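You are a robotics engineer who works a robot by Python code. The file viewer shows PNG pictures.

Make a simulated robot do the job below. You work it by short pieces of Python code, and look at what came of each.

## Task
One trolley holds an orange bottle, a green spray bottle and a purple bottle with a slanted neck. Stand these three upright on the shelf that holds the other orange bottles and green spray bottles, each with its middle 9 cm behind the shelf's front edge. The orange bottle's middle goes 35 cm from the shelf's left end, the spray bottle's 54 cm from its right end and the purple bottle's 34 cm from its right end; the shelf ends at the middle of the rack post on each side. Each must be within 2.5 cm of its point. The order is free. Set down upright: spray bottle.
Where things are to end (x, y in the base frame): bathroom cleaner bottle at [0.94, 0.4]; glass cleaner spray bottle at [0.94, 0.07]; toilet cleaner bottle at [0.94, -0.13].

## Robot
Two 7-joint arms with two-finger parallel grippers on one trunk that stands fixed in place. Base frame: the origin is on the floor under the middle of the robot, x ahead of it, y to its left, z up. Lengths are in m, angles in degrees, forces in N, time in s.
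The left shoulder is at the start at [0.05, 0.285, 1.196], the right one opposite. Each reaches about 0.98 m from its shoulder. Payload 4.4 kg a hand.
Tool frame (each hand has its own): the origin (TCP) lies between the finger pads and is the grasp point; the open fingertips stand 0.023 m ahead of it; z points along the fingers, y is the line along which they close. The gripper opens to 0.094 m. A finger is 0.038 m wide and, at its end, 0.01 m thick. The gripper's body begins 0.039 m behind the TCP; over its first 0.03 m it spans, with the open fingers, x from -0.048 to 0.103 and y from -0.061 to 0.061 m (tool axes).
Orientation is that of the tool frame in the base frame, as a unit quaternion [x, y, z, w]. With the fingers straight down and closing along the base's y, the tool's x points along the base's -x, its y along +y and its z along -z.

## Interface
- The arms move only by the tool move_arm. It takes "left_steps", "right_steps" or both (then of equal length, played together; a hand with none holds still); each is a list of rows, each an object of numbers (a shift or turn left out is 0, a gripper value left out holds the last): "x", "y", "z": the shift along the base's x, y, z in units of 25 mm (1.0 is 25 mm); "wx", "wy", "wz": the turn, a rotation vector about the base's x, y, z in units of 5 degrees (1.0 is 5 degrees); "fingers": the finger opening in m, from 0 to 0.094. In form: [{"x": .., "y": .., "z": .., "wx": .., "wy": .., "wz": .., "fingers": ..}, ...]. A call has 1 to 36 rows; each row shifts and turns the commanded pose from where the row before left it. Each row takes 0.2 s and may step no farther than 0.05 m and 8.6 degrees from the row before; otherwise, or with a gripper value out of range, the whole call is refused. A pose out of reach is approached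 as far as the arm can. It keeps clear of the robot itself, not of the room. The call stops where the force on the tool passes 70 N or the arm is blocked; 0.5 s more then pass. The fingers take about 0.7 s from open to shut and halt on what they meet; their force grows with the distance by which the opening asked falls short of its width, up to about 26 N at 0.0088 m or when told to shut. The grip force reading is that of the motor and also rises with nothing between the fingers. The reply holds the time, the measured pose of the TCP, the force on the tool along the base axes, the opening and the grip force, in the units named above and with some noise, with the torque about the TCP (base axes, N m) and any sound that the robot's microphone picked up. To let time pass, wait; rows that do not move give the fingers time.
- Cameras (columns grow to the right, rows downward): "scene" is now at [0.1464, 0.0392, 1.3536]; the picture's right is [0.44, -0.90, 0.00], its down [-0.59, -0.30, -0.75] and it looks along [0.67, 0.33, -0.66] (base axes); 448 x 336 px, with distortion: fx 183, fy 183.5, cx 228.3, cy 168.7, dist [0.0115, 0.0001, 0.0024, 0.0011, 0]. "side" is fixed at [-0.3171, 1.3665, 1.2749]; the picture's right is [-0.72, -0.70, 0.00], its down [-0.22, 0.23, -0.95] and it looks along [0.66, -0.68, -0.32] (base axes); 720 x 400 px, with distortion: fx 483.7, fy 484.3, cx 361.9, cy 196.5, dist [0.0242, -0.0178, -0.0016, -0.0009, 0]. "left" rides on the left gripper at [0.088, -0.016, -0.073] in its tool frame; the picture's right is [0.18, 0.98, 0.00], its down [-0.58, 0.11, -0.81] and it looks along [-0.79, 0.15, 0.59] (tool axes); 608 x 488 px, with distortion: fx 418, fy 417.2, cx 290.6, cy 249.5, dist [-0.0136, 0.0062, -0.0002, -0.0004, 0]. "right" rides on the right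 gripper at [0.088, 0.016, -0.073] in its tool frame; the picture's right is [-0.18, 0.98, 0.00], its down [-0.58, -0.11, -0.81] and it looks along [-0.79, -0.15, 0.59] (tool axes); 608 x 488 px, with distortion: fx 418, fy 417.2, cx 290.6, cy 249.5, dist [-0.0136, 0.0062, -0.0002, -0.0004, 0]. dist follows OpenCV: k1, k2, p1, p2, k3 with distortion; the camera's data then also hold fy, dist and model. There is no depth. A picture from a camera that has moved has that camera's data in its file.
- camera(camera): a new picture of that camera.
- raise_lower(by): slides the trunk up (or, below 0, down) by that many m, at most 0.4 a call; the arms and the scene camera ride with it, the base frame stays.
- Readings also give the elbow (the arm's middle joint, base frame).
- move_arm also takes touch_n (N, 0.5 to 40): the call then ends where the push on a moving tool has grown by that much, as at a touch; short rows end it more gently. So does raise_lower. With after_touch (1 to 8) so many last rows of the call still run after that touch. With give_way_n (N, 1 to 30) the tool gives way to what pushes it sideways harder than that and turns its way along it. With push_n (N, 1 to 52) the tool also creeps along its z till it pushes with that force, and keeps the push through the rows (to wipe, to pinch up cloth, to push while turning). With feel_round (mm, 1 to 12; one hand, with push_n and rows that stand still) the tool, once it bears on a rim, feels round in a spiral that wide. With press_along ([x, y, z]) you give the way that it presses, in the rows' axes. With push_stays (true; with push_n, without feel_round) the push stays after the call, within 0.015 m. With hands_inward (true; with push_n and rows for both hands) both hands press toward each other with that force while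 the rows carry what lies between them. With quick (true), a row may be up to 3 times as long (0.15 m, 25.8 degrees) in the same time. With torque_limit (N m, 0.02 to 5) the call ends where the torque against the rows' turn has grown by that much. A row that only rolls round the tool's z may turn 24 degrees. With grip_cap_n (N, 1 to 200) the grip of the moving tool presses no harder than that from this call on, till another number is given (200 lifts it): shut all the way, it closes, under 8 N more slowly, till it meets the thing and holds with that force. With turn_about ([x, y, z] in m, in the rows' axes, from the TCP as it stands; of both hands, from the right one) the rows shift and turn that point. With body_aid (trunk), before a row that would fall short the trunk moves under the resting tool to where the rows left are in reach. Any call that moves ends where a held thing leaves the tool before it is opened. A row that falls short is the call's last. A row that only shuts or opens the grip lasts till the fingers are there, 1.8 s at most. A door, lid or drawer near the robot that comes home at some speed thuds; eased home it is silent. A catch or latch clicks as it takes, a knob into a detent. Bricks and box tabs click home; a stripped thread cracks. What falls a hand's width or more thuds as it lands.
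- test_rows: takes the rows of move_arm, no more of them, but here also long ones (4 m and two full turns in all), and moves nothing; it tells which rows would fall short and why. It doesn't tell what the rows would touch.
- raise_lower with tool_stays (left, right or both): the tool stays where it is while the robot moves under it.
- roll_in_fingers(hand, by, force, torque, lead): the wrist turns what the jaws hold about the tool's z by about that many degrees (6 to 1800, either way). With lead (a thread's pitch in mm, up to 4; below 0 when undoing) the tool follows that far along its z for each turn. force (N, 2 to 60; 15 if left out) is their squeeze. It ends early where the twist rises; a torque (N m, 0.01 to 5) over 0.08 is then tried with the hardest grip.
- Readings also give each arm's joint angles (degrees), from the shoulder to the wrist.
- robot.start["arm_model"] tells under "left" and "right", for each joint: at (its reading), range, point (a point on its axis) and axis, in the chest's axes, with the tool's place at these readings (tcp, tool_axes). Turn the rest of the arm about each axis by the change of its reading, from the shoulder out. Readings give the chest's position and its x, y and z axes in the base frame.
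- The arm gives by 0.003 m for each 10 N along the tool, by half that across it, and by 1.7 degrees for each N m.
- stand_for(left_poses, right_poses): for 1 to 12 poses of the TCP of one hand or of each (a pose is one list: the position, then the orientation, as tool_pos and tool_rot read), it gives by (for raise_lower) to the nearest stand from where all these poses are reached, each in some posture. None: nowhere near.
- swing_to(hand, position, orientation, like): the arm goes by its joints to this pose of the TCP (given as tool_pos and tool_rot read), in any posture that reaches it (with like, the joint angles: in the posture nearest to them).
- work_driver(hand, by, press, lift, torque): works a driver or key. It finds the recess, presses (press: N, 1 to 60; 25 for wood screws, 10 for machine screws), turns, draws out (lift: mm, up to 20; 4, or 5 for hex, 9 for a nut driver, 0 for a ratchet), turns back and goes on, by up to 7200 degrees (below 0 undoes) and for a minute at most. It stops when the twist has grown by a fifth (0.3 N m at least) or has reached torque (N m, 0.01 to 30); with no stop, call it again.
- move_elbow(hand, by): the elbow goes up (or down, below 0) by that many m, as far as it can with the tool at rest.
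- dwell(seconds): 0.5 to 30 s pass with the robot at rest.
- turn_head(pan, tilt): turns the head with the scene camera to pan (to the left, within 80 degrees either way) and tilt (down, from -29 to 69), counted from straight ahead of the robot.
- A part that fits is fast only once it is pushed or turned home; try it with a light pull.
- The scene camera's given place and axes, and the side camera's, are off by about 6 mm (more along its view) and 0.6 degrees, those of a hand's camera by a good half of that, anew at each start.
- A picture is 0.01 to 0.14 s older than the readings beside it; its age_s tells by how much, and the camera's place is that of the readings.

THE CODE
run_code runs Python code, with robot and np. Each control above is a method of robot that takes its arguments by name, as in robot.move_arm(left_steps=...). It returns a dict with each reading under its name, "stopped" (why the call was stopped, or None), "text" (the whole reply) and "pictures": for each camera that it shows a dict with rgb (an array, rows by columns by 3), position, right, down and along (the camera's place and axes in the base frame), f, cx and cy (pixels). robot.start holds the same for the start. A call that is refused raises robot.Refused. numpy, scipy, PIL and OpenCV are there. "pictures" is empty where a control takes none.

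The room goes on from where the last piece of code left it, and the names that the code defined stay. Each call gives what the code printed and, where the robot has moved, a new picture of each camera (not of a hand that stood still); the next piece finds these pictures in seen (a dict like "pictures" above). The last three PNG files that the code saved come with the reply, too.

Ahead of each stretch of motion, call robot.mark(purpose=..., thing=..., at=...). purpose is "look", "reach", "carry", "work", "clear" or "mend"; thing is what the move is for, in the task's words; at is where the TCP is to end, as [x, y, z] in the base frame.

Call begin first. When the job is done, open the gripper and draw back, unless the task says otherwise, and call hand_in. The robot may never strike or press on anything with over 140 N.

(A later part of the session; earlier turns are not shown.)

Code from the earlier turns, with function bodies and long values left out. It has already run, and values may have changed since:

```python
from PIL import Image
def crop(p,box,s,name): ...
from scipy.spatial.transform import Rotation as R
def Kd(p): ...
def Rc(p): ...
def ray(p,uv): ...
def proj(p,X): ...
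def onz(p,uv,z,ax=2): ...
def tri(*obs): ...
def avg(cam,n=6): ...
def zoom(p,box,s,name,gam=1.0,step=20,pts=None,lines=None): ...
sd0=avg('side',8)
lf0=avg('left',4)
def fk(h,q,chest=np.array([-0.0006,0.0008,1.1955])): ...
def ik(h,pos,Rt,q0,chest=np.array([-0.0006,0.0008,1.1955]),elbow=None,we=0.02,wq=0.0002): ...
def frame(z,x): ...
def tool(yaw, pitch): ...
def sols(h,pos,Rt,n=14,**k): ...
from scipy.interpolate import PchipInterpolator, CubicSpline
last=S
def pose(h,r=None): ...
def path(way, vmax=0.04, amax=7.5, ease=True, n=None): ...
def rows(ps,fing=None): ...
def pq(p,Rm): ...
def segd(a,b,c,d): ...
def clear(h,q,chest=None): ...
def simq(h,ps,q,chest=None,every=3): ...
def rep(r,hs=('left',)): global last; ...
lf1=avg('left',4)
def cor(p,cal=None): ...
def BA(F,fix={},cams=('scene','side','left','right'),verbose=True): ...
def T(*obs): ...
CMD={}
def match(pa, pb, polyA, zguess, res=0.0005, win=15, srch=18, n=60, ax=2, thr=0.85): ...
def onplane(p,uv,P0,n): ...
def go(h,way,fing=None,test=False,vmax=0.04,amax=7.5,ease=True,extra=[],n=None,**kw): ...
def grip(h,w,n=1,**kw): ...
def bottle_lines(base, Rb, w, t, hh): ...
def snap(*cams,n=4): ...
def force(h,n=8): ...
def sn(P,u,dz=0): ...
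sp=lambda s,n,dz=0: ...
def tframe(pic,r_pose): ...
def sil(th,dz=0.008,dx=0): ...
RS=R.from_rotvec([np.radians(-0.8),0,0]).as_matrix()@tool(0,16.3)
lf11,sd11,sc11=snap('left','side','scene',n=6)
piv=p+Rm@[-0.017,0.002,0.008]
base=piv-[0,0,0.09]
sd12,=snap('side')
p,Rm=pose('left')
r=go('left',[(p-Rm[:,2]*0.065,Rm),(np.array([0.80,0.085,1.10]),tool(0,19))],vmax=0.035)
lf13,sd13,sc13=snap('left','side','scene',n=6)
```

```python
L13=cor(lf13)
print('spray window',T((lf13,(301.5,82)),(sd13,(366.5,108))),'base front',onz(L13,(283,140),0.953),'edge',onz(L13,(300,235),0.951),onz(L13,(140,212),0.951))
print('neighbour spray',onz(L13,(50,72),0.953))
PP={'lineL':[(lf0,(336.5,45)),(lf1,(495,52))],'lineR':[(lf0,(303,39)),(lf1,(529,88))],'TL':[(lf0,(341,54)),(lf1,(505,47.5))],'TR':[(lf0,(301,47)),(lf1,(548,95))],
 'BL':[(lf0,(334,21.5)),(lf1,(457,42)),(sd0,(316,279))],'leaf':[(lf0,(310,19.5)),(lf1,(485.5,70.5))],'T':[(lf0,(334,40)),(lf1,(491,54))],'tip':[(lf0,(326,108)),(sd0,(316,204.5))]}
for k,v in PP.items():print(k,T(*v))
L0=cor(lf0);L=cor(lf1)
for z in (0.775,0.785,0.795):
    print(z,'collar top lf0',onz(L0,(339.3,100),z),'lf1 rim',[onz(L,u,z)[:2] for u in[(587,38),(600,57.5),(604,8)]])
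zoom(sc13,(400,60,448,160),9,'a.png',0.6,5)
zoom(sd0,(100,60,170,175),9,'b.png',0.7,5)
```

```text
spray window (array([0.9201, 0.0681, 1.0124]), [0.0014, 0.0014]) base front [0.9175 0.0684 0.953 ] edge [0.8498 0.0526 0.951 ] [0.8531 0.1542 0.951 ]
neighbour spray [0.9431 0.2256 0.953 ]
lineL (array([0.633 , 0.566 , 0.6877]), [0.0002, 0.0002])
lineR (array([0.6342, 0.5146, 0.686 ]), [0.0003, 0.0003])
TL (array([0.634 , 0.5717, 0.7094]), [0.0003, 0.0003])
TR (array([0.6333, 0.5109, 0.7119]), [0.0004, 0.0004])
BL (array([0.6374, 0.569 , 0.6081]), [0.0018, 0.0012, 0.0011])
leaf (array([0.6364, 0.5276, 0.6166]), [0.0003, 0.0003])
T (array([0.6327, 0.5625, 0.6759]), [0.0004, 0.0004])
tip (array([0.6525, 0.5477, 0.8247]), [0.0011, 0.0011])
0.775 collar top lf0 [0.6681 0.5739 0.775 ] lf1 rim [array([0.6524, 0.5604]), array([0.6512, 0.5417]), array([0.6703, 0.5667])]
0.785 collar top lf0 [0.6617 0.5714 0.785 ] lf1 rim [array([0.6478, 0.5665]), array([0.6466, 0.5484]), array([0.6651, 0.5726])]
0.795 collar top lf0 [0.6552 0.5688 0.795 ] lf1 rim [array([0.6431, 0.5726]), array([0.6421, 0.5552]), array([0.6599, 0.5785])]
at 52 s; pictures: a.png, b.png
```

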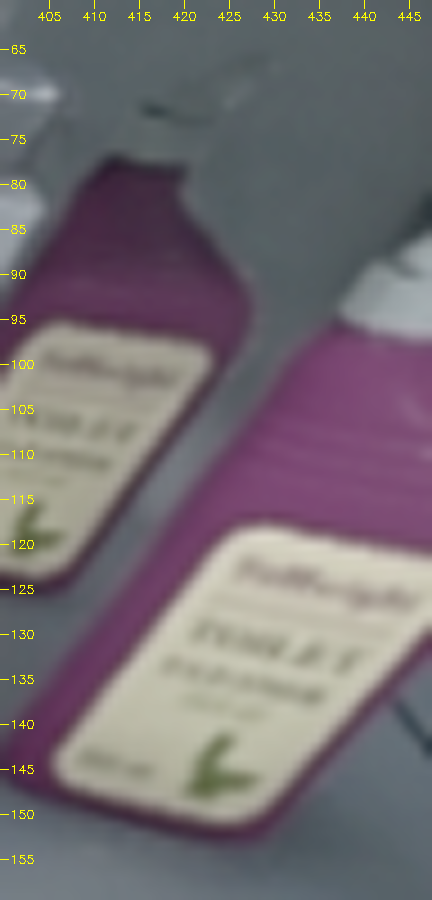

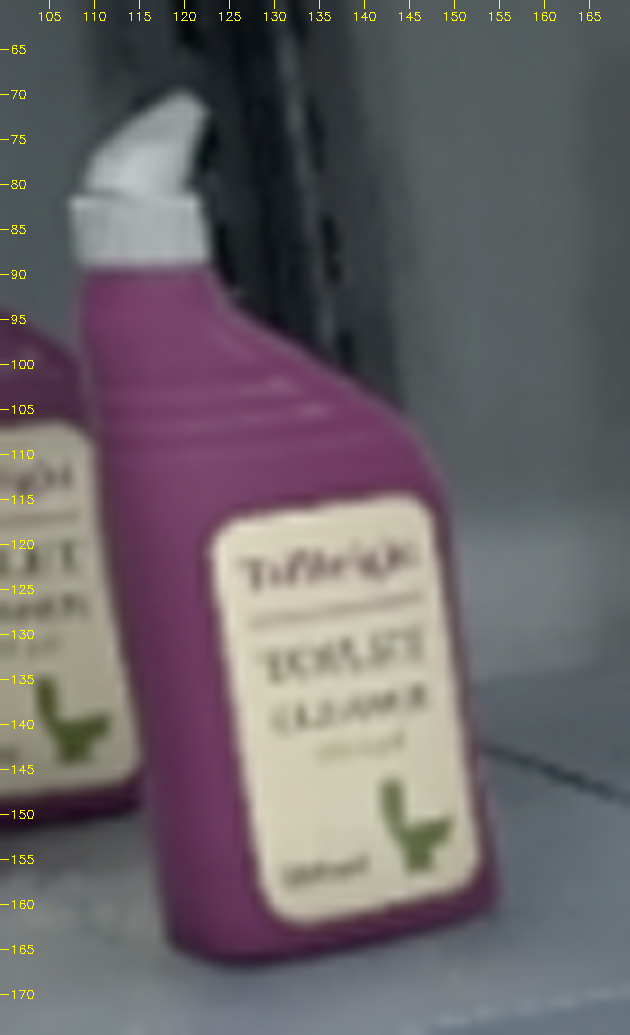

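```python
Ry=lambda a:R.from_rotvec([0,np.radians(a),0]).as_matrix()
Rz=lambda a:R.from_rotvec([0,0,np.radians(a)]).as_matrix()
Gp=np.array([0.654,0.569,0.795]);RGp=Ry(-2)@tool(-89,45)
way=[(np.array([0.70,0.30,1.09]),tool(-22,30)),(np.array([0.66,0.54,1.02]),tool(-62,42)),(Gp-RGp[:,2]*0.10+[0,0,0.02],RGp)]
go('left',way+[(Gp,RGp)],test=2)
HL=(np.array([0.69,0.08,1.19]),tool(-60,45))
psl=path([(Gp,RGp),(Gp+[0,0.01,0.15],RGp),(Gp+[0,-0.01,0.33],tool(-82,45)),(np.array([0.67,0.35,1.18]),tool(-70,45)),HL])
q=last['left_joint angles']
for p_,R_ in path([pose('left')]+way+[(Gp,RGp)]): q=ik('left',p_,R_,q)[0]
print('carry');simq('left',psl,q)
print('right')
psr=path([(np.array([0.60,0.025,1.09]),tool(30,0)),(np.array([0.69,0.075,1.09]),tool(30,0)),(np.array([0.76,-0.10,1.08]),tool(8,0)),(np.array([0.935,-0.13,1.06]),tool(0,0))])
for q0 in ([85,58,-98,96,-19,-40,-71],[60,40,-50,100,-70,-30,-60]):
    qr=ik('right',*psr[0],q0)[0];simq('right',psr,qr,every=4)
    for s in np.linspace(0,1,7):
        qq=np.array(last['right_joint angles'])*(1-s)+s*qr;t,Rt,P=fk('right',qq);print('   ',t.round(2),Rt[:,2].round(2),Rt[:,0].round(2),P[3].round(2))
```

```text
22 left hand would fall short: row 10, 11, 12, 13, 14, 15, 16, 17, 18 (row 10: joint 7 at its end (1 is at the shoulder); short by 0.042 m and 6.0 degrees; another posture of the arm reaches the last pose; with body_aid the robot looks for a place from which the rows are in reach)
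0 [0.8  0.08 1.1 ] [ 91.  23. -97.  85.  20. -62. -93.] elb [0.45 0.43 1.2 ] 0.0 0.0 (np.float64(0.144), 'up', 'handle')
2 [0.78 0.12 1.1 ] [ 92.  30. -98.  92.  22. -59. -95.] elb [0.43 0.48 1.2 ] 0.0 0.0 (np.float64(0.138), 'up', 'handle')
4 [0.74 0.19 1.1 ] [  94.   42.  -99.  102.   28.  -50. -103.] elb [0.38 0.55 1.21] 0.0 0.0 (np.float64(0.129), 'up', 'handle')
6 [0.71 0.26 1.09] [  98.   53. -103.  106.   39.  -38. -115.] elb [0.32 0.61 1.22] 0.0 0.0 (np.float64(0.124), 'up', 'handle')
8 [0.69 0.33 1.09] [ 105.   61. -112.  105.   64.  -26. -144.] elb [0.26 0.65 1.24] 0.0 0.0 (np.float64(0.125), 'up', 'handle')
10 [0.68 0.41 1.07] [ 125.   62. -141.  105.   90.  -13. -172.] elb [0.23 0.65 1.3 ] 0.02 7.1 (np.float64(0.141), 'up', 'handle')
12 [0.67 0.49 1.05] [ 126.   65. -147.  105.   80.   -9. -172.] elb [0.21 0.66 1.29] 0.058 19.7 (np.float64(0.102), 'hand', 'right')
14 [0.66 0.55 1.01] [ 119.   67. -147.  102.   66.   -3. -172.] elb [0.21 0.67 1.26] 0.093 30.8 (np.float64(0.052), 'hand', 'right')
16 [0.65 0.61 0.96] [ 108.   59. -145.   60.   -8.   68. -110.] elb [0.27 0.64 1.25] 0.0 0.0 (np.float64(0.117), 'hand', 'left')
18 [0.65 0.64 0.89] [  93.   52. -141.   43.   -6.   81. -126.] elb [0.32 0.61 1.19] 0.0 0.0 (np.float64(0.046), 'hand', 'left')
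20 [0.65 0.61 0.83] [  86.   49. -140.   42.   -3.   77. -129.] elb [0.33 0.6  1.16] 0.0 0.0 (np.float64(0.026), 'hand', 'left')
22 [0.65 0.57 0.8 ] [  84.   48. -139.   46.   -2.   71. -128.] elb [0.34 0.59 1.15] 0.0 0.0 (np.float64(0.046), 'hand', 'left')
carry
0 [0.65 0.57 0.8 ] [  84.   48. -139.   46.   -2.   71. -129.] elb [0.34 0.59 1.15] 0.0 0.0 (np.float64(0.046), 'hand', 'left')
3 [0.65 0.58 0.88] [  96.   52. -142.   54.   -7.   72. -123.] elb [0.32 0.61 1.2 ] 0.0 0.0 (np.float64(0.075), 'hand', 'front')
6 [0.65 0.58 1.  ] [ 112.   56. -146.   62.  -12.   75. -112.] elb [0.28 0.63 1.27] 0.0 0.0 (np.float64(0.135), 'up', 'handle')
9 [0.65 0.56 1.12] [ 126.   57. -147.   67.  -16.   77.  -98.] elb [0.25 0.63 1.32] 0.0 0.0 (np.float64(0.146), 'up', 'handle')
12 [0.66 0.49 1.16] [ 133.   56. -147.   77.  -17.   67.  -84.] elb [0.24 0.63 1.35] 0.0 0.0 (np.float64(0.152), 'up', 'handle')
15 [0.67 0.35 1.18] [ 136.   48. -146.   89.  -15.   50.  -70.] elb [0.26 0.59 1.39] 0.0 0.0 (np.float64(0.16), 'up', 'handle')
18 [0.68 0.24 1.19] [ 136.   37. -145.   93.  -13.   37.  -60.] elb [0.3  0.53 1.43] 0.0 0.0 (np.float64(0.164), 'up', 'handle')
21 [0.69 0.12 1.19] [ 136.   24. -143.   93.   -9.   27.  -50.] elb [0.34 0.44 1.46] 0.0 0.0 (np.float64(0.164), 'up', 'handle')
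23 [0.69 0.08 1.19] [ 135.   18. -143.   91.   -7.   25.  -47.] elb [0.35 0.41 1.47] 0.0 0.0 (np.float64(0.164), 'up', 'handle')
right
0 [0.6  0.02 1.09] [ 84.  26. -99. 114. -14. -60. -80.] elb [ 0.43 -0.45  1.15] 0.0 0.0 (np.float64(0.416), 'hand', 'right')
4 [0.69 0.07 1.09] [ 85.  17. -98.  95. -13. -50. -79.] elb [ 0.46 -0.39  1.15] 0.0 0.0 (np.float64(0.375), 'hand', 'right')
8 [ 0.74 -0.07  1.08] [ 84.  29. -98.  97. -13. -57. -78.] elb [ 0.43 -0.47  1.15] 0.0 0.0 (np.float64(0.496), 'hand', 'right')
12 [ 0.85 -0.12  1.07] [ 84.  24. -97.  78. -12. -52. -76.] elb [ 0.44 -0.44  1.15] 0.0 0.0 (np.float64(0.535), 'hand', 'front')
15 [ 0.94 -0.13  1.06] [ 83.  14. -96.  54. -14. -41. -73.] elb [ 0.46 -0.37  1.14] 0.0 0.0 (np.float64(0.534), 'hand', 'right')
    [0.43 0.02 1.26] [ 0. -0. -1.] [-1. -0. -0.] [ 0.45 -0.36  1.31]
    [0.41 0.08 1.22] [-0.25  0.39 -0.89] [-0.96  0.    0.27] [ 0.45 -0.38  1.29]
    [0.41 0.12 1.22] [-0.36  0.72 -0.59] [-0.85  0.01  0.53] [ 0.45 -0.39  1.26]
    [0.43 0.14 1.22] [-0.24  0.94 -0.23] [-0.66  0.01  0.75] [ 0.45 -0.41  1.23]
    [0.49 0.14 1.21] [0.09 1.   0.03] [-0.44  0.01  0.9 ] [ 0.45 -0.42  1.2 ]
    [0.56 0.1  1.16] [0.52 0.85 0.11] [-0.21  0.    0.98] [ 0.44 -0.44  1.18]
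    [0.6  0.02 1.09] [0.87 0.5  0.  ] [-0. -0.  1.] [ 0.43 -0.45  1.15]
0 [0.6  0.02 1.09] [ 68.  26. -81. 114. -14. -56. -98.] elb [ 0.41 -0.45  1.05] 0.0 0.0 (np.float64(0.416), 'hand', 'right')
4 [0.69 0.07 1.09] [ 71.  17. -81.  95. -13. -47. -97.] elb [ 0.44 -0.39  1.06] 0.0 0.0 (np.float64(0.375), 'hand', 'right')
8 [ 0.74 -0.07  1.08] [ 69.  28. -78.  97. -15. -54. -95.] elb [ 0.41 -0.47  1.06] 0.0 0.0 (np.float64(0.496), 'hand', 'right')
12 [ 0.85 -0.12  1.07] [ 70.  24. -76.  78. -17. -48. -92.] elb [ 0.42 -0.44  1.07] 0.0 0.0 (np.float64(0.535), 'hand', 'front')
15 [ 0.94 -0.13  1.06] [ 73.  13. -76.  54. -21. -38. -87.] elb [ 0.45 -0.36  1.08] 0.0 0.0 (np.float64(0.534), 'hand', 'right')
    [0.43 0.02 1.26] [ 0. -0. -1.] [-1. -0. -0.] [ 0.45 -0.36  1.31]
    [0.41 0.08 1.23] [-0.28  0.42 -0.86] [-0.96 -0.07  0.28] [ 0.45 -0.38  1.27]
    [0.4  0.12 1.23] [-0.41  0.75 -0.51] [-0.85 -0.12  0.52] [ 0.45 -0.39  1.22]
    [0.43 0.14 1.24] [-0.28  0.95 -0.1 ] [-0.7  -0.14  0.7 ] [ 0.45 -0.41  1.18]
    [0.49 0.13 1.23] [0.08 0.98 0.19] [-0.52 -0.12  0.85] [ 0.44 -0.42  1.13]
    [0.56 0.09 1.18] [0.53 0.82 0.22] [-0.29 -0.07  0.96] [ 0.43 -0.44  1.09]
    [0.6  0.02 1.09] [0.87 0.5  0.  ] [-0. -0.  1.] [ 0.41 -0.45  1.05]
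at 52 s; pictures: scene, side
```

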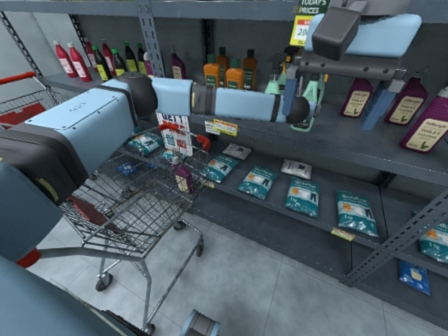

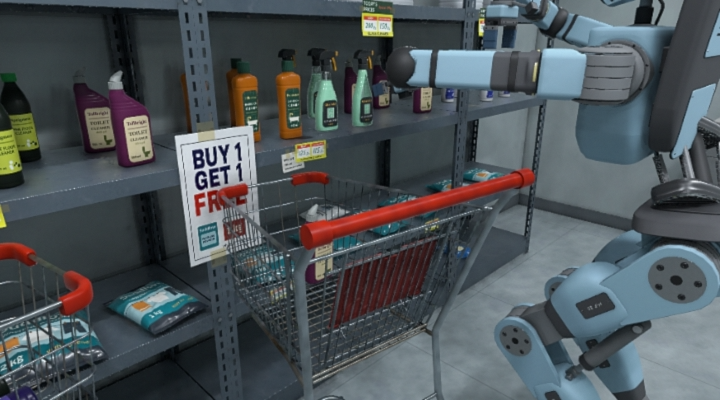

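```python
Hp=(Gp+[0,0.03,0.085],RGp)
q0=np.array(last['left_joint angles']);ch=np.array(last['chest position'])
q2,e,a,P=ik('left',*Hp,[90,56,-125,55,-10,72,-110],chest=ch);print(q2,e,P[3])
def jway(h,qs,ts,n):
    f=CubicSpline(ts,np.array(qs,float),bc_type='natural');return [f(t) for t in np.linspace(0,1,n)]
for q1 in ([98,56,-110,100,3,0,-95],):
    Q=jway('left',[q0,q1,q2],[0,0.45,1],15);W=[]
    for q in Q:
        t,Rt,P=fk('left',q,ch);W.append((t,Rt));print(q.round(0),t.round(3),Rt[:,2].round(2),P[3].round(2),clear('left',q))
wayP=W[1:-1]+[Hp]
go('left',wayP,test=2,vmax=0.04,amax=7.5)
```

```text
[  89.4113   55.1077 -127.8089   49.7993  -17.2234   76.1931 -119.4942] 3.7132956160860283e-06 [0.3038 0.6216 1.1773]
[ 91.  22. -97.  85.  19. -62. -92.] [0.801 0.084 1.096] [ 0.95  0.   -0.32] [0.45 0.43 1.2 ] (np.float64(0.143), 'up', 'handle')
[ 92.  29. -99.  89.  16. -52. -92.] [0.797 0.118 1.106] [ 0.95 -0.12 -0.28] [0.43 0.47 1.21] (np.float64(0.139), 'up', 'handle')
[  94.   35. -101.   93.   14.  -42.  -92.] [0.785 0.15  1.112] [ 0.94 -0.25 -0.24] [0.4  0.51 1.21] (np.float64(0.135), 'up', 'handle')
[  95.   41. -103.   97.   11.  -32.  -92.] [0.768 0.179 1.114] [ 0.9  -0.36 -0.22] [0.38 0.55 1.22] (np.float64(0.131), 'up', 'handle')
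[  97.   47. -105.   99.    9.  -23.  -93.] [0.749 0.206 1.112] [ 0.86 -0.47 -0.21] [0.35 0.58 1.22] (np.float64(0.128), 'up', 'handle')
[  97.   51. -107.  101.    6.  -13.  -93.] [0.731 0.232 1.104] [ 0.8  -0.56 -0.22] [0.33 0.6  1.22] (np.float64(0.124), 'up', 'handle')
[  98.   55. -109.  100.    4.   -3.  -95.] [0.716 0.258 1.091] [ 0.73 -0.64 -0.23] [0.31 0.62 1.22] (np.float64(0.121), 'up', 'handle')
[  98.   58. -112.   98.    1.    7.  -96.] [0.707 0.287 1.072] [ 0.66 -0.7  -0.26] [0.29 0.63 1.22] (np.float64(0.119), 'up', 'handle')
[  98.   59. -114.   95.   -1.   17.  -99.] [0.702 0.319 1.046] [ 0.59 -0.75 -0.31] [0.28 0.64 1.21] (np.float64(0.117), 'up', 'handle')
[  97.   60. -116.   89.   -4.   27. -101.] [0.7   0.356 1.015] [ 0.51 -0.78 -0.36] [0.28 0.64 1.21] (np.float64(0.095), 'hand', 'right')
[  96.   60. -118.   83.   -7.   37. -105.] [0.698 0.398 0.982] [ 0.43 -0.79 -0.43] [0.28 0.64 1.21] (np.float64(0.058), 'hand', 'right')
[  94.   59. -121.   76.   -9.   46. -108.] [0.694 0.445 0.949] [ 0.35 -0.79 -0.51] [0.28 0.64 1.2 ] (np.float64(0.036), 'hand', 'right')
[  93.   58. -123.   67.  -12.   56. -112.] [0.685 0.495 0.919] [ 0.25 -0.77 -0.58] [0.29 0.63 1.19] (np.float64(0.042), 'hand', 'right')
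[  91.   57. -125.   59.  -15.   66. -116.] [0.672 0.547 0.895] [ 0.15 -0.74 -0.65] [0.3  0.63 1.19] (np.float64(0.066), 'hand', 'front')
[  89.   55. -128.   50.  -17.   76. -119.] [0.654 0.599 0.88 ] [ 0.04 -0.71 -0.71] [0.3  0.62 1.18] (np.float64(0.068), 'hand', 'left')
19 every row is in reach
0 [0.8  0.08 1.1 ] [ 91.  23. -97.  85.  20. -62. -93.] elb [0.45 0.43 1.2 ] 0.0 0.0 (np.float64(0.144), 'up', 'handle')
2 [0.8  0.12 1.11] [ 91.  29. -97.  89.  16. -53. -94.] elb [0.43 0.47 1.2 ] 0.0 0.0 (np.float64(0.137), 'up', 'handle')
4 [0.77 0.17 1.11] [ 92.  41. -98.  96.  14. -35. -97.] elb [0.38 0.55 1.2 ] 0.0 0.0 (np.float64(0.126), 'up', 'handle')
6 [0.73 0.23 1.11] [  94.   51. -103.  101.   14.  -15. -102.] elb [0.33 0.6  1.21] 0.0 0.0 (np.float64(0.12), 'up', 'handle')
8 [0.71 0.29 1.07] [ 100.   57. -114.   99.   10.    6. -104.] elb [0.29 0.63 1.22] 0.0 0.0 (np.float64(0.121), 'up', 'handle')
10 [0.7  0.34 1.03] [ 101.   59. -121.   91.    4.   23. -106.] elb [0.28 0.64 1.23] 0.0 0.0 (np.float64(0.108), 'hand', 'right')
12 [0.7  0.4  0.98] [ 100.   59. -125.   82.   -1.   37. -109.] elb [0.28 0.64 1.22] 0.0 0.0 (np.float64(0.056), 'hand', 'right')
14 [0.69 0.46 0.94] [  97.   58. -128.   73.   -5.   50. -112.] elb [0.29 0.63 1.21] 0.0 0.0 (np.float64(0.035), 'hand', 'right')
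16 [0.68 0.53 0.9 ] [  95.   56. -131.   62.   -9.   62. -117.] elb [0.3  0.63 1.2 ] 0.0 0.0 (np.float64(0.061), 'hand', 'right')
18 [0.66 0.59 0.88] [  92.   54. -133.   52.  -12.   73. -120.] elb [0.31 0.62 1.19] 0.0 0.0 (np.float64(0.076), 'hand', 'front')
19 [0.65 0.6  0.88] [  92.   54. -134.   50.  -13.   76. -121.] elb [0.31 0.62 1.19] 0.0 0.0 (np.float64(0.068), 'hand', 'left')
at 52 s; pictures: scene, side
```

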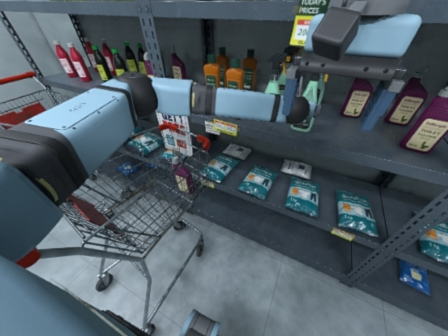

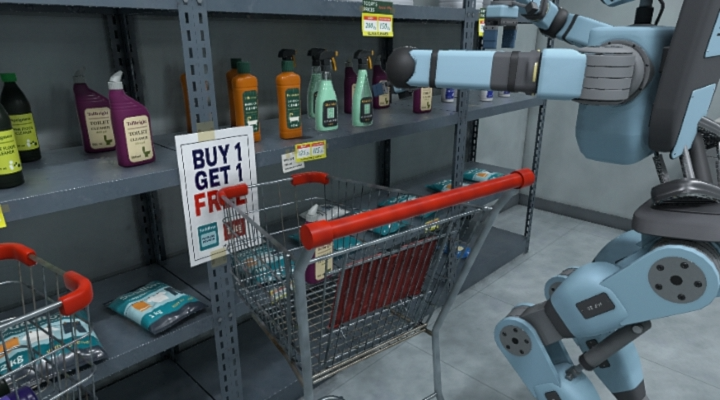

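```python
lift=np.interp(np.arange(15),[0,5,9,11,12,13,14],[0,0,0.03,0.04,0.036,0.022,0])
wayP=[(W[i][0]+[0,0,lift[i]],W[i][1]) for i in range(1,14)]+[Hp]
t=robot.test_rows(left_steps=rows(path([CMD['left']]+wayP)));print(t['text'])
assert t['text'].startswith('every')
robot.mark(purpose='reach',thing='purple bottle',at=Gp.tolist())
r=go('left',wayP,fing={8:0.064})
lf14,sd14=snap('left','side')
circ=lambda c,r,n=24:[np.array(c)+r*np.array([np.cos(a),np.sin(a),0]) for a in np.linspace(0,2*np.pi,n)]
zoom(cor(lf14),(0,0,608,330),2.4,'a.png',0.7,20,lines=[circ([0.654,0.568,0.795],0.016),circ([0.6547,0.568,0.775],0.016)],pts=[[0.6525,0.5477,0.8247]])
```

```text
every row is in reach
t 56.6 stopped None chest [0.0003, 0.0003, 1.1966]
left [0.6539 0.599  0.8796] z [ 0.037 -0.713 -0.7  ] x [-0.01  -0.701  0.713] F [-0.3, -0.1, -0.1] M [0.03, -0.04, 0.0] w 0.0638 gf 0.0
  q [85.7, 55.9, -120.9, 49.0, -21.4, 77.1, -118.0] elbow [0.2977, 0.6256, 1.1667] (np.float64(0.067), 'hand', 'left')
["left joints allow a turn about the tool's z of: [60.0, -290.0]"]
at 57 s; pictures: scene, left, side, a.png
```

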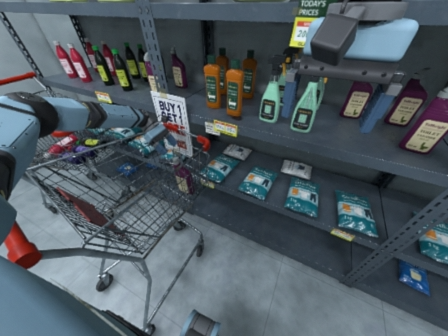

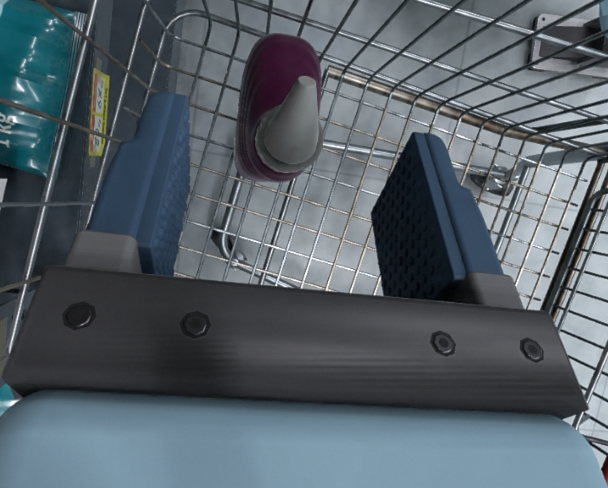

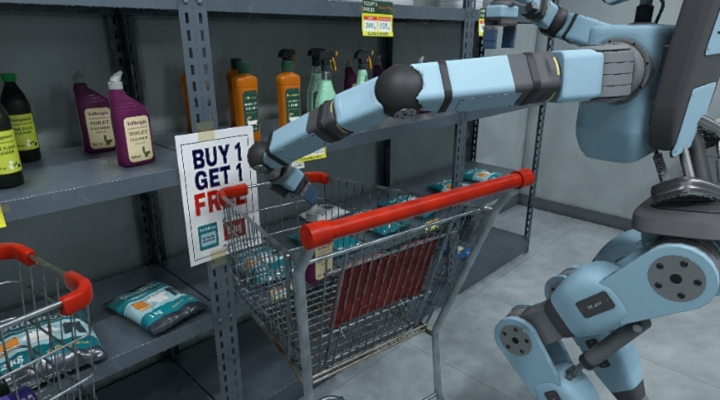

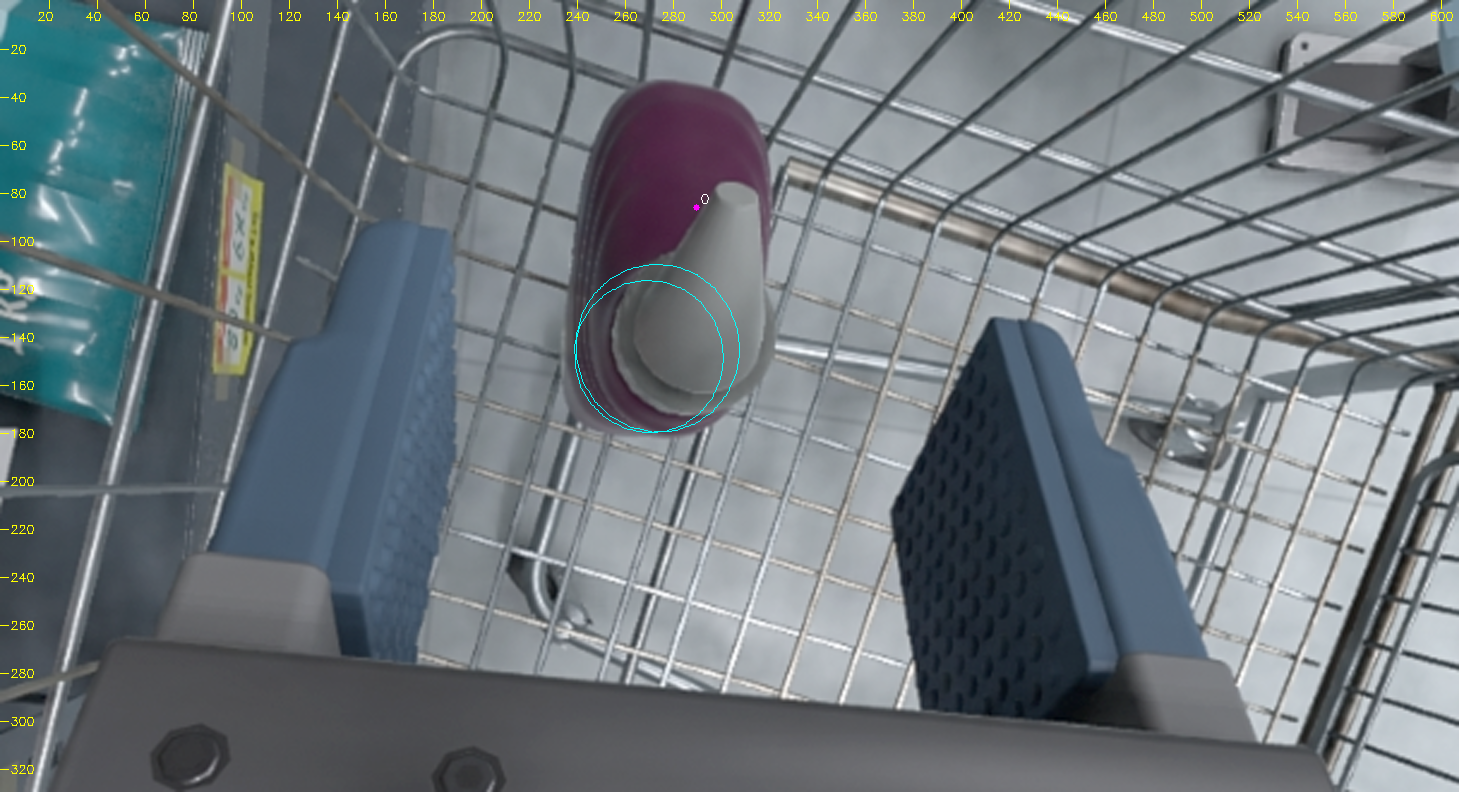

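```python
L14=cor(lf14)
print('tip',T((lf14,(306,80)),(lf0,(326,108))),T((lf14,(306,80)),(sd0,(316,204.5))))
print('collar',T((lf14,(289,138)),(lf0,(339.3,100))))
c=T((lf14,(289,138)),(lf0,(339.3,100)))[0]
for u in[(255.5,135),(322,141),(289,172)]:print(onz(L14,u,c[2]))
for u in[(280,33),(268,181),(238,120),(320,80)]:print('body',onz(L14,u,0.725))
cs=[circ(c,0.0158),circ(c+[0.0007,0,-0.019],0.0158)]
zoom(cor(lf1),(520,0,608,90),8,'a.png',0.7,10,lines=cs)
zoom(cor(lf0),(310,70,365,125),10,'b.png',0.7,10,lines=cs)
zoom(L14,(220,20,340,200),5,'c.png',0.6,10,lines=cs)
```

```text
tip (array([0.6472, 0.5457, 0.8307]), [0.0002, 0.0002]) (array([0.6487, 0.5479, 0.8275]), [0.0033, 0.0033])
collar (array([0.6482, 0.5655, 0.8063]), [0.0004, 0.0004])
[0.6631 0.5662 0.8063]
[0.6336 0.564  0.8063]
[0.6462 0.5797 0.8063]
body [0.6566 0.4944 0.725 ]
body [0.6512 0.5837 0.725 ]
body [0.6749 0.5495 0.725 ]
body [0.628  0.5172 0.725 ]
at 57 s; pictures: a.png, b.png, c.png
```

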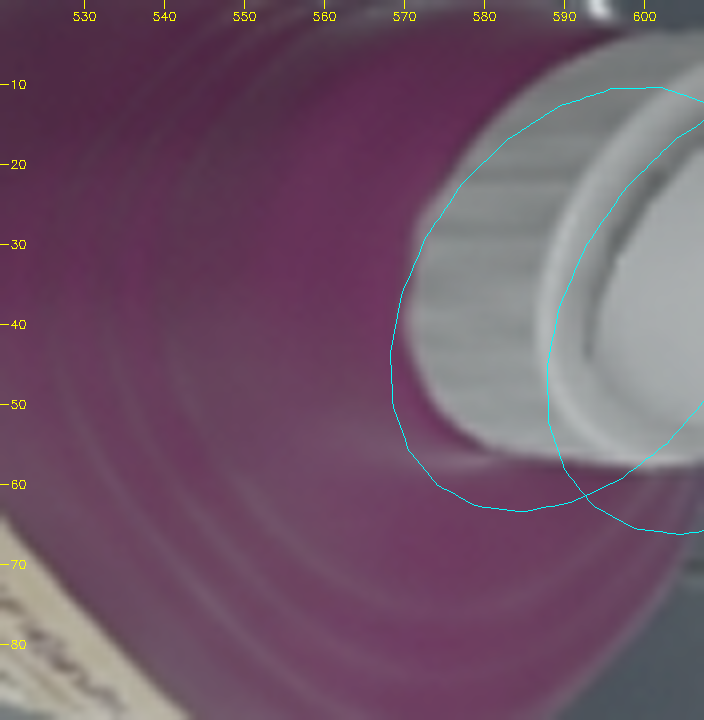

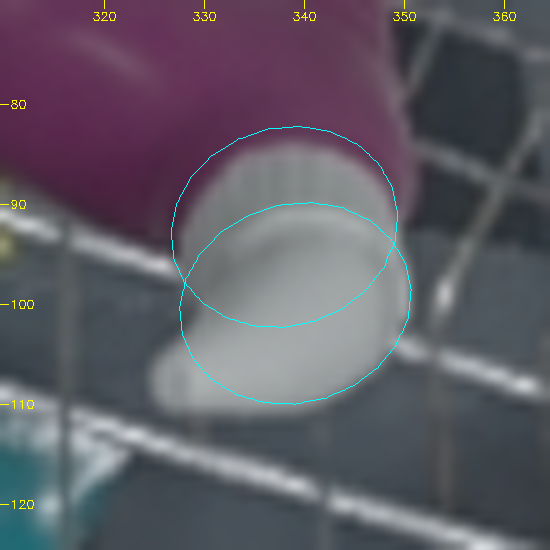

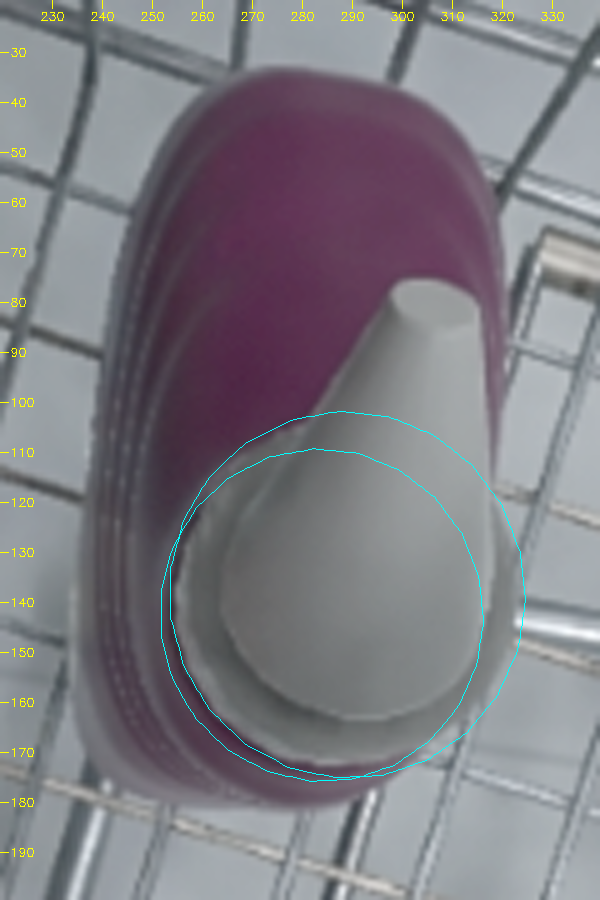

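```python
Gp=np.array([0.6487,0.5655,0.801]);RGp=Ry(-3)@tool(-89.5,45)
r=go('left',[(Gp+[0,0.016,0.04],RGp),(Gp,RGp)],vmax=0.025)
lf15,=snap('left')
p,Rm=pose('left')
ok=r['stopped'] is None and np.linalg.norm(r['left_contact_force'])<2.5 and np.linalg.norm(p-Gp)<0.004
if ok: r=grip('left',0.0)
lf16,sd16=snap('left','side')
Image.fromarray(np.hstack([(255*(x['rgb']/255.)**0.7).astype(np.uint8) for x in(lf15,lf16)])).save('a.png')
zoom(cor(sd16),(260,160,360,290),7,'b.png',0.7,10)
```

```text
t 58.0 stopped None chest [0.0003, 0.0004, 1.1966]
left [0.6489 0.5638 0.7983] z [ 0.041 -0.711 -0.702] x [-0.03  -0.703  0.711] F [1.3, -0.4, 0.7] M [-0.04, -0.02, 0.02] w 0.0638 gf 0.0
  q [76.8, 52.6, -117.7, 48.0, -19.8, 71.0, -122.4] elbow [0.3072, 0.6065, 1.1243] (np.float64(0.052), 'hand', 'left')
["left joints allow a turn about the tool's z of: [50.0, -300.0]"]
t 58.8 stopped None chest [0.0003, 0.0004, 1.1966]
left [0.6492 0.5639 0.7988] z [ 0.043 -0.712 -0.701] x [-0.03  -0.702  0.712] F [0.4, 0.0, 0.1] M [0.02, 0.02, 0.03] w 0.0341 gf 26.0
  q [76.8, 52.6, -117.6, 48.1, -19.8, 70.9, -122.4] elbow [0.3072, 0.6065, 1.1243] (np.float64(0.053), 'hand', 'left')
["left joints allow a turn about the tool's z of: [50.0, -300.0]"]
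at 59 s; pictures: scene, left, side, a.png, b.png
```

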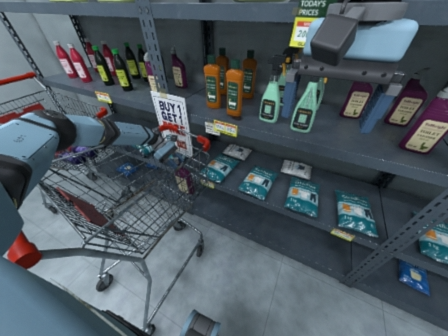

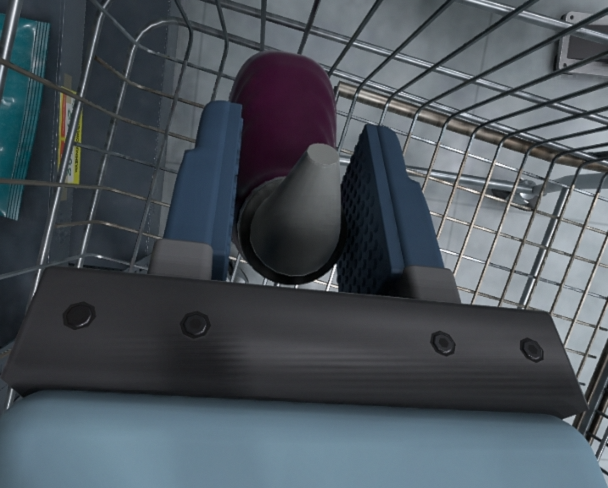

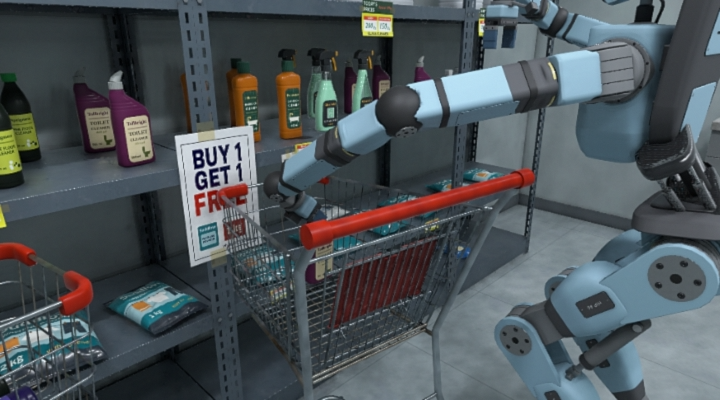

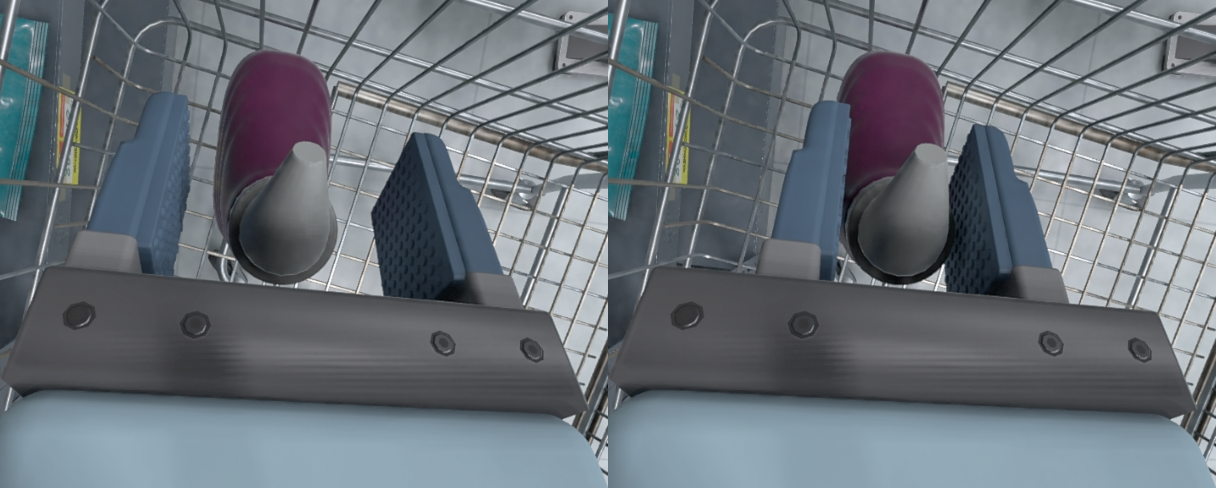

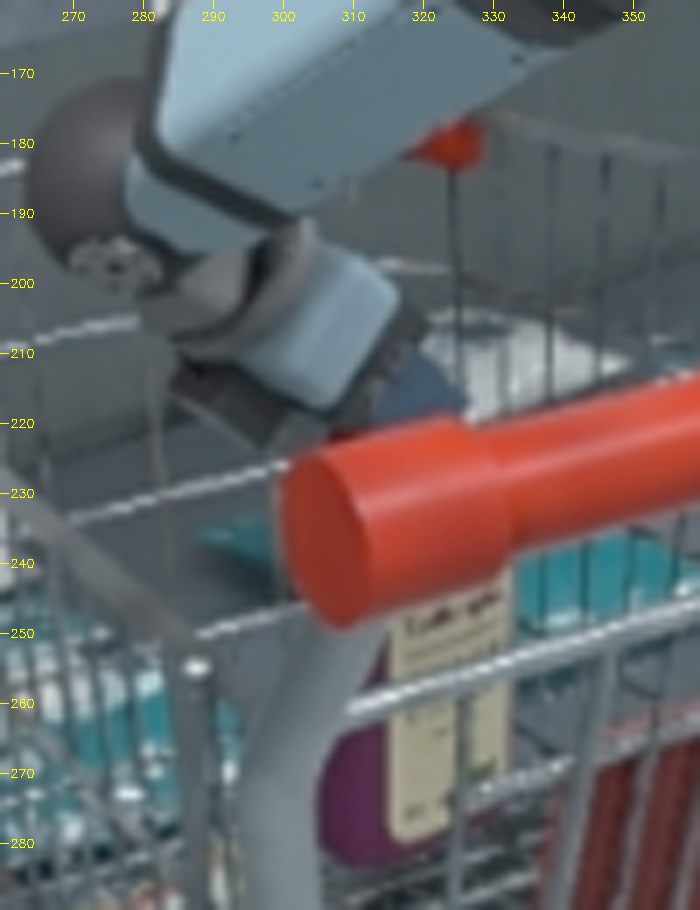

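```python
robot.mark(purpose='carry',thing='purple bottle',at=[0.69,0.08,1.19])
r=go('left',[(Gp+[0,0.004,0.03],RGp),(Gp+[0,0.008,0.11],Ry(-1)@tool(-88,45))],vmax=0.022)
lf17,sd17,sc17=snap('left','side','scene')
Image.fromarray(np.hstack([(255*(x['rgb']/255.)**0.7).astype(np.uint8) for x in(lf16,lf17)])).save('a.png')
zoom(cor(sd17),(260,140,360,270),7,'b.png',0.7,10)
zoom(cor(sc17),(140,110,220,200),10,'c.png',0.7,10)
```

```text
t 60.9 stopped None chest [0.0007, -0.0001, 1.191]
left [0.6494 0.5727 0.9088] z [ 0.037 -0.71  -0.704] x [ 0.008 -0.704  0.71 ] F [0.2, 0.3, -6.0] M [0.04, 0.02, -0.03] w 0.0338 gf 26.1
  q [92.4, 58.7, -123.4, 58.1, -23.4, 73.8, -111.8] elbow [0.2855, 0.6363, 1.1894] (np.float64(0.092), 'hand', 'front')
["left joints allow a turn about the tool's z of: [60.0, -290.0]"]
at 61 s; pictures: scene, left, side, a.png, b.png, c.png
```

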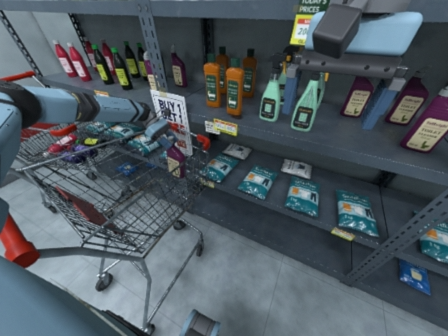

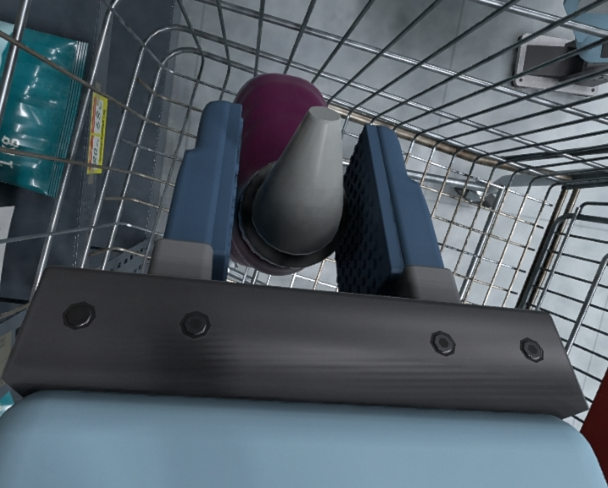

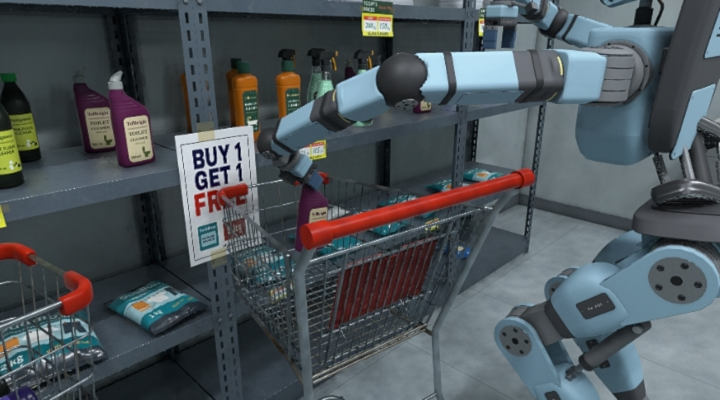

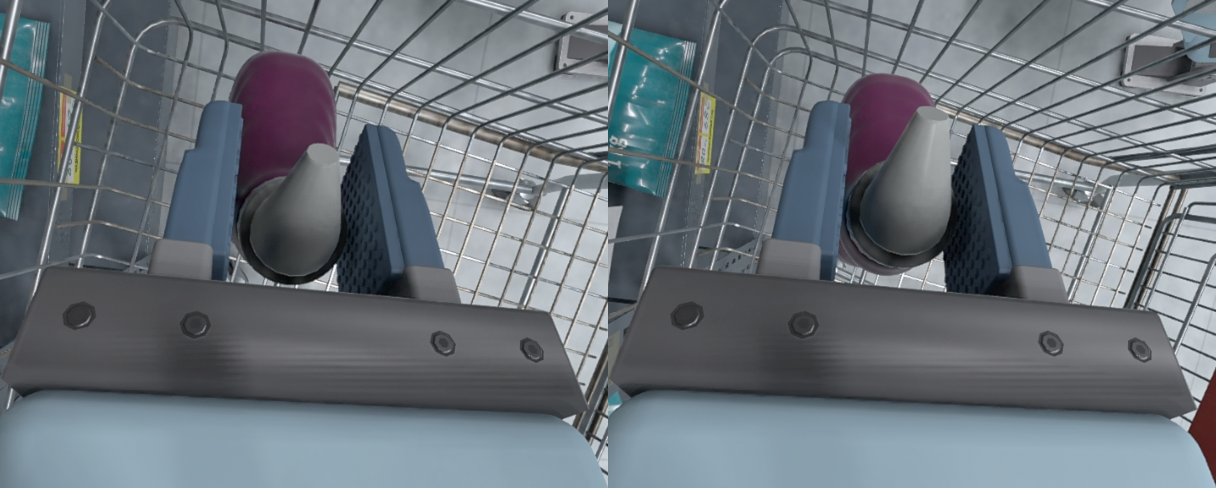

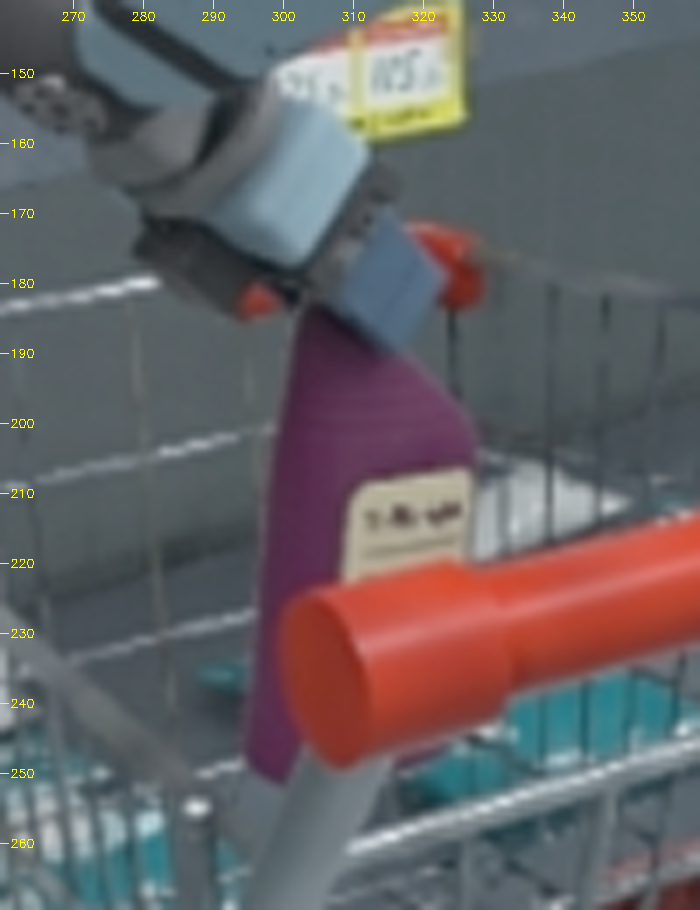

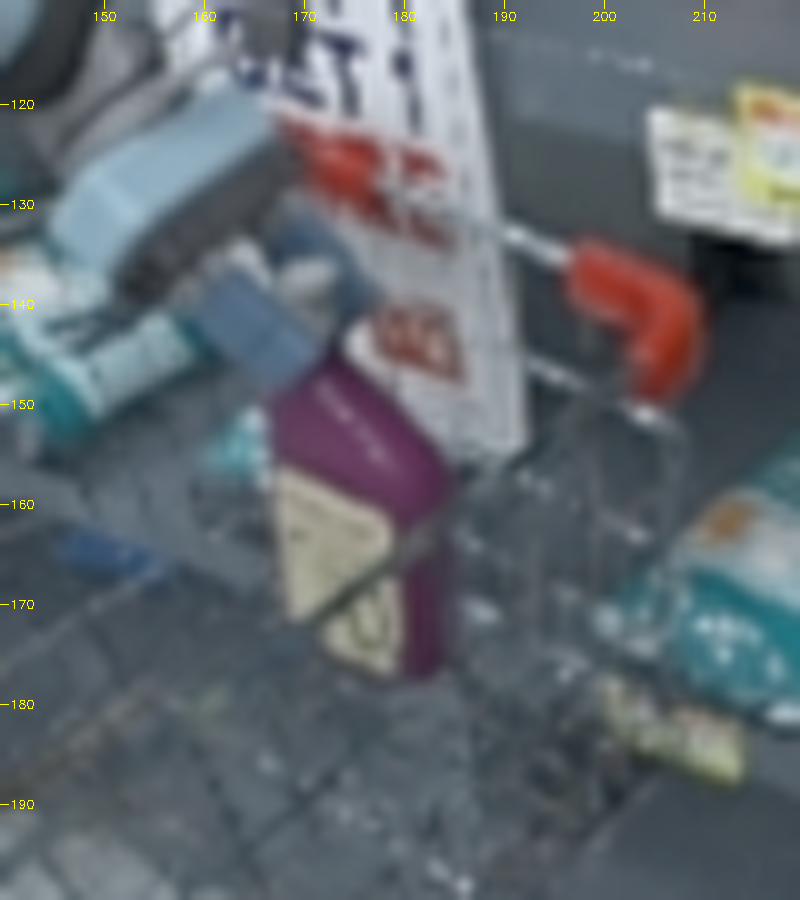

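```python
def rolled(yaw,roll,pitch=0):
    T0=tool(yaw,pitch);return R.from_rotvec(np.radians(roll)*T0[:,2]).as_matrix()@T0
HL=(np.array([0.69,0.08,1.19]),tool(-60,45))
PR=(np.array([0.598,0.018,1.085]),rolled(29.5,11));print(PR[1])
ch=np.array(last['chest position'])
qr0=np.array(last['right_joint angles']);qr1=ik('right',*PR,[76,26,-90,114,-14,-58,-85],chest=ch)[0];print(qr1)
WR=[fk('right',qr0*(1-s)+qr1*s,ch)[:2] for s in np.linspace(0,1,13)]
wayL=[(np.array([0.65,0.57,1.06]),tool(-86,45)),(np.array([0.66,0.48,1.16]),tool(-79,45)),(np.array([0.675,0.30,1.19]),tool(-69,45)),HL]
NN=30
psL=path([CMD['left']]+wayL,n=NN);psR=path([pose('right')]+WR[1:-1]+[PR],n=NN-4);psR+= [psR[-1]]*4
rl,rr=rows(psL),rows(psR)
print(max(np.hypot(np.hypot(x['wx'],x['wy']),x['wz'])*5 for x in rr),max(np.hypot(np.hypot(x['x'],x['y']),x['z'])*.025 for x in rl))
print(robot.test_rows(left_steps=rl,right_steps=rr)['text'])
ql=last['left_joint angles'];qr=qr0
for i in range(NN+1):
    ql,_,_,Pl=ik('left',*psL[i],ql,chest=ch);qr,e,_,Pr=ik('right',*psR[i],qr,chest=ch)
    if i%3==0:
        A=[(Pl[3],Pl[5]),(Pl[5],psL[i][0]),(psL[i][0],psL[i][0]-[0,0,0.21])];B=[(Pr[3],Pr[5]),(Pr[5],psR[i][0]),(psR[i][0]+psR[i][1]@[.09,0,-.07],Pr[5])]
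        print(i,psL[i][0].round(2),ql.round(0),'|',psR[i][0].round(2),qr.round(0),round(e,3),'gap',round(min(segd(*a,*b) for a in A for b in B),3))
```

```text
[[ 0.094   0.4834  0.8704]
 [-0.1661 -0.8544  0.4924]
 [ 0.9816 -0.1908  0.    ]]
[ 73.3781  27.3438 -87.8632 114.8342 -14.9755 -57.5603 -80.3489]
7.57922392135237 0.02772964625180062
every row is in reach
0 [0.65 0.57 0.91] [  93.   59. -124.   58.  -24.   74. -111.] | [0.43 0.02 1.26] [106.  14. -74. 104. -70. 105. -85.] 0.0 gap 0.634
3 [0.65 0.57 0.97] [  99.   61. -124.   62.  -26.   76. -106.] | [0.42 0.05 1.23] [ 99.  14. -71. 105. -68.  94. -83.] 0.0 gap 0.61
6 [0.65 0.57 1.04] [ 107.   63. -124.   64.  -29.   79.  -99.] | [0.41 0.09 1.22] [ 89.  13. -66. 106. -67.  79. -79.] 0.0 gap 0.57
9 [0.65 0.55 1.1 ] [ 114.   63. -124.   68.  -30.   80.  -90.] | [0.41 0.12 1.22] [ 80.  13. -62. 107. -68.  63. -73.] 0.0 gap 0.512
12 [0.66 0.49 1.16] [ 120.   62. -123.   75.  -31.   74.  -78.] | [0.43 0.13 1.23] [ 72.  13. -60. 109. -72.  46. -65.] 0.0 gap 0.431
15 [0.66 0.43 1.18] [ 122.   59. -124.   82.  -33.   66.  -68.] | [0.46 0.14 1.23] [ 67.  15. -61. 110. -83.  28. -49.] 0.0 gap 0.357
18 [0.67 0.35 1.19] [ 124.   55. -124.   87.  -34.   57.  -58.] | [0.51 0.12 1.21] [  53.   11.  -51.  112. -120.   27.  -16.] 0.0 gap 0.282
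21 [0.68 0.28 1.19] [ 125.   49. -125.   91.  -35.   48.  -49.] | [0.56 0.09 1.17] [  36.    1.  -38.  113. -148.   36.   -1.] 0.0 gap 0.224
24 [0.68 0.2  1.19] [ 126.   41. -127.   93.  -36.   40.  -40.] | [0.59 0.04 1.11] [  16.  -23.  -19.  114. -164.   48.  -17.] 0.001 gap 0.189
27 [0.69 0.13 1.19] [ 127.   32. -129.   93.  -37.   33.  -31.] | [0.6  0.02 1.08] [  13.  -23.  -16.  114. -164.   47.  -18.] 0.011 gap 0.144
30 [0.69 0.08 1.19] [ 128.   25. -130.   91.  -36.   29.  -25.] | [0.6  0.02 1.08] [  13.  -23.  -16.  114. -164.   47.  -18.] 0.011 gap 0.111
at 61 s; pictures: scene, side
```

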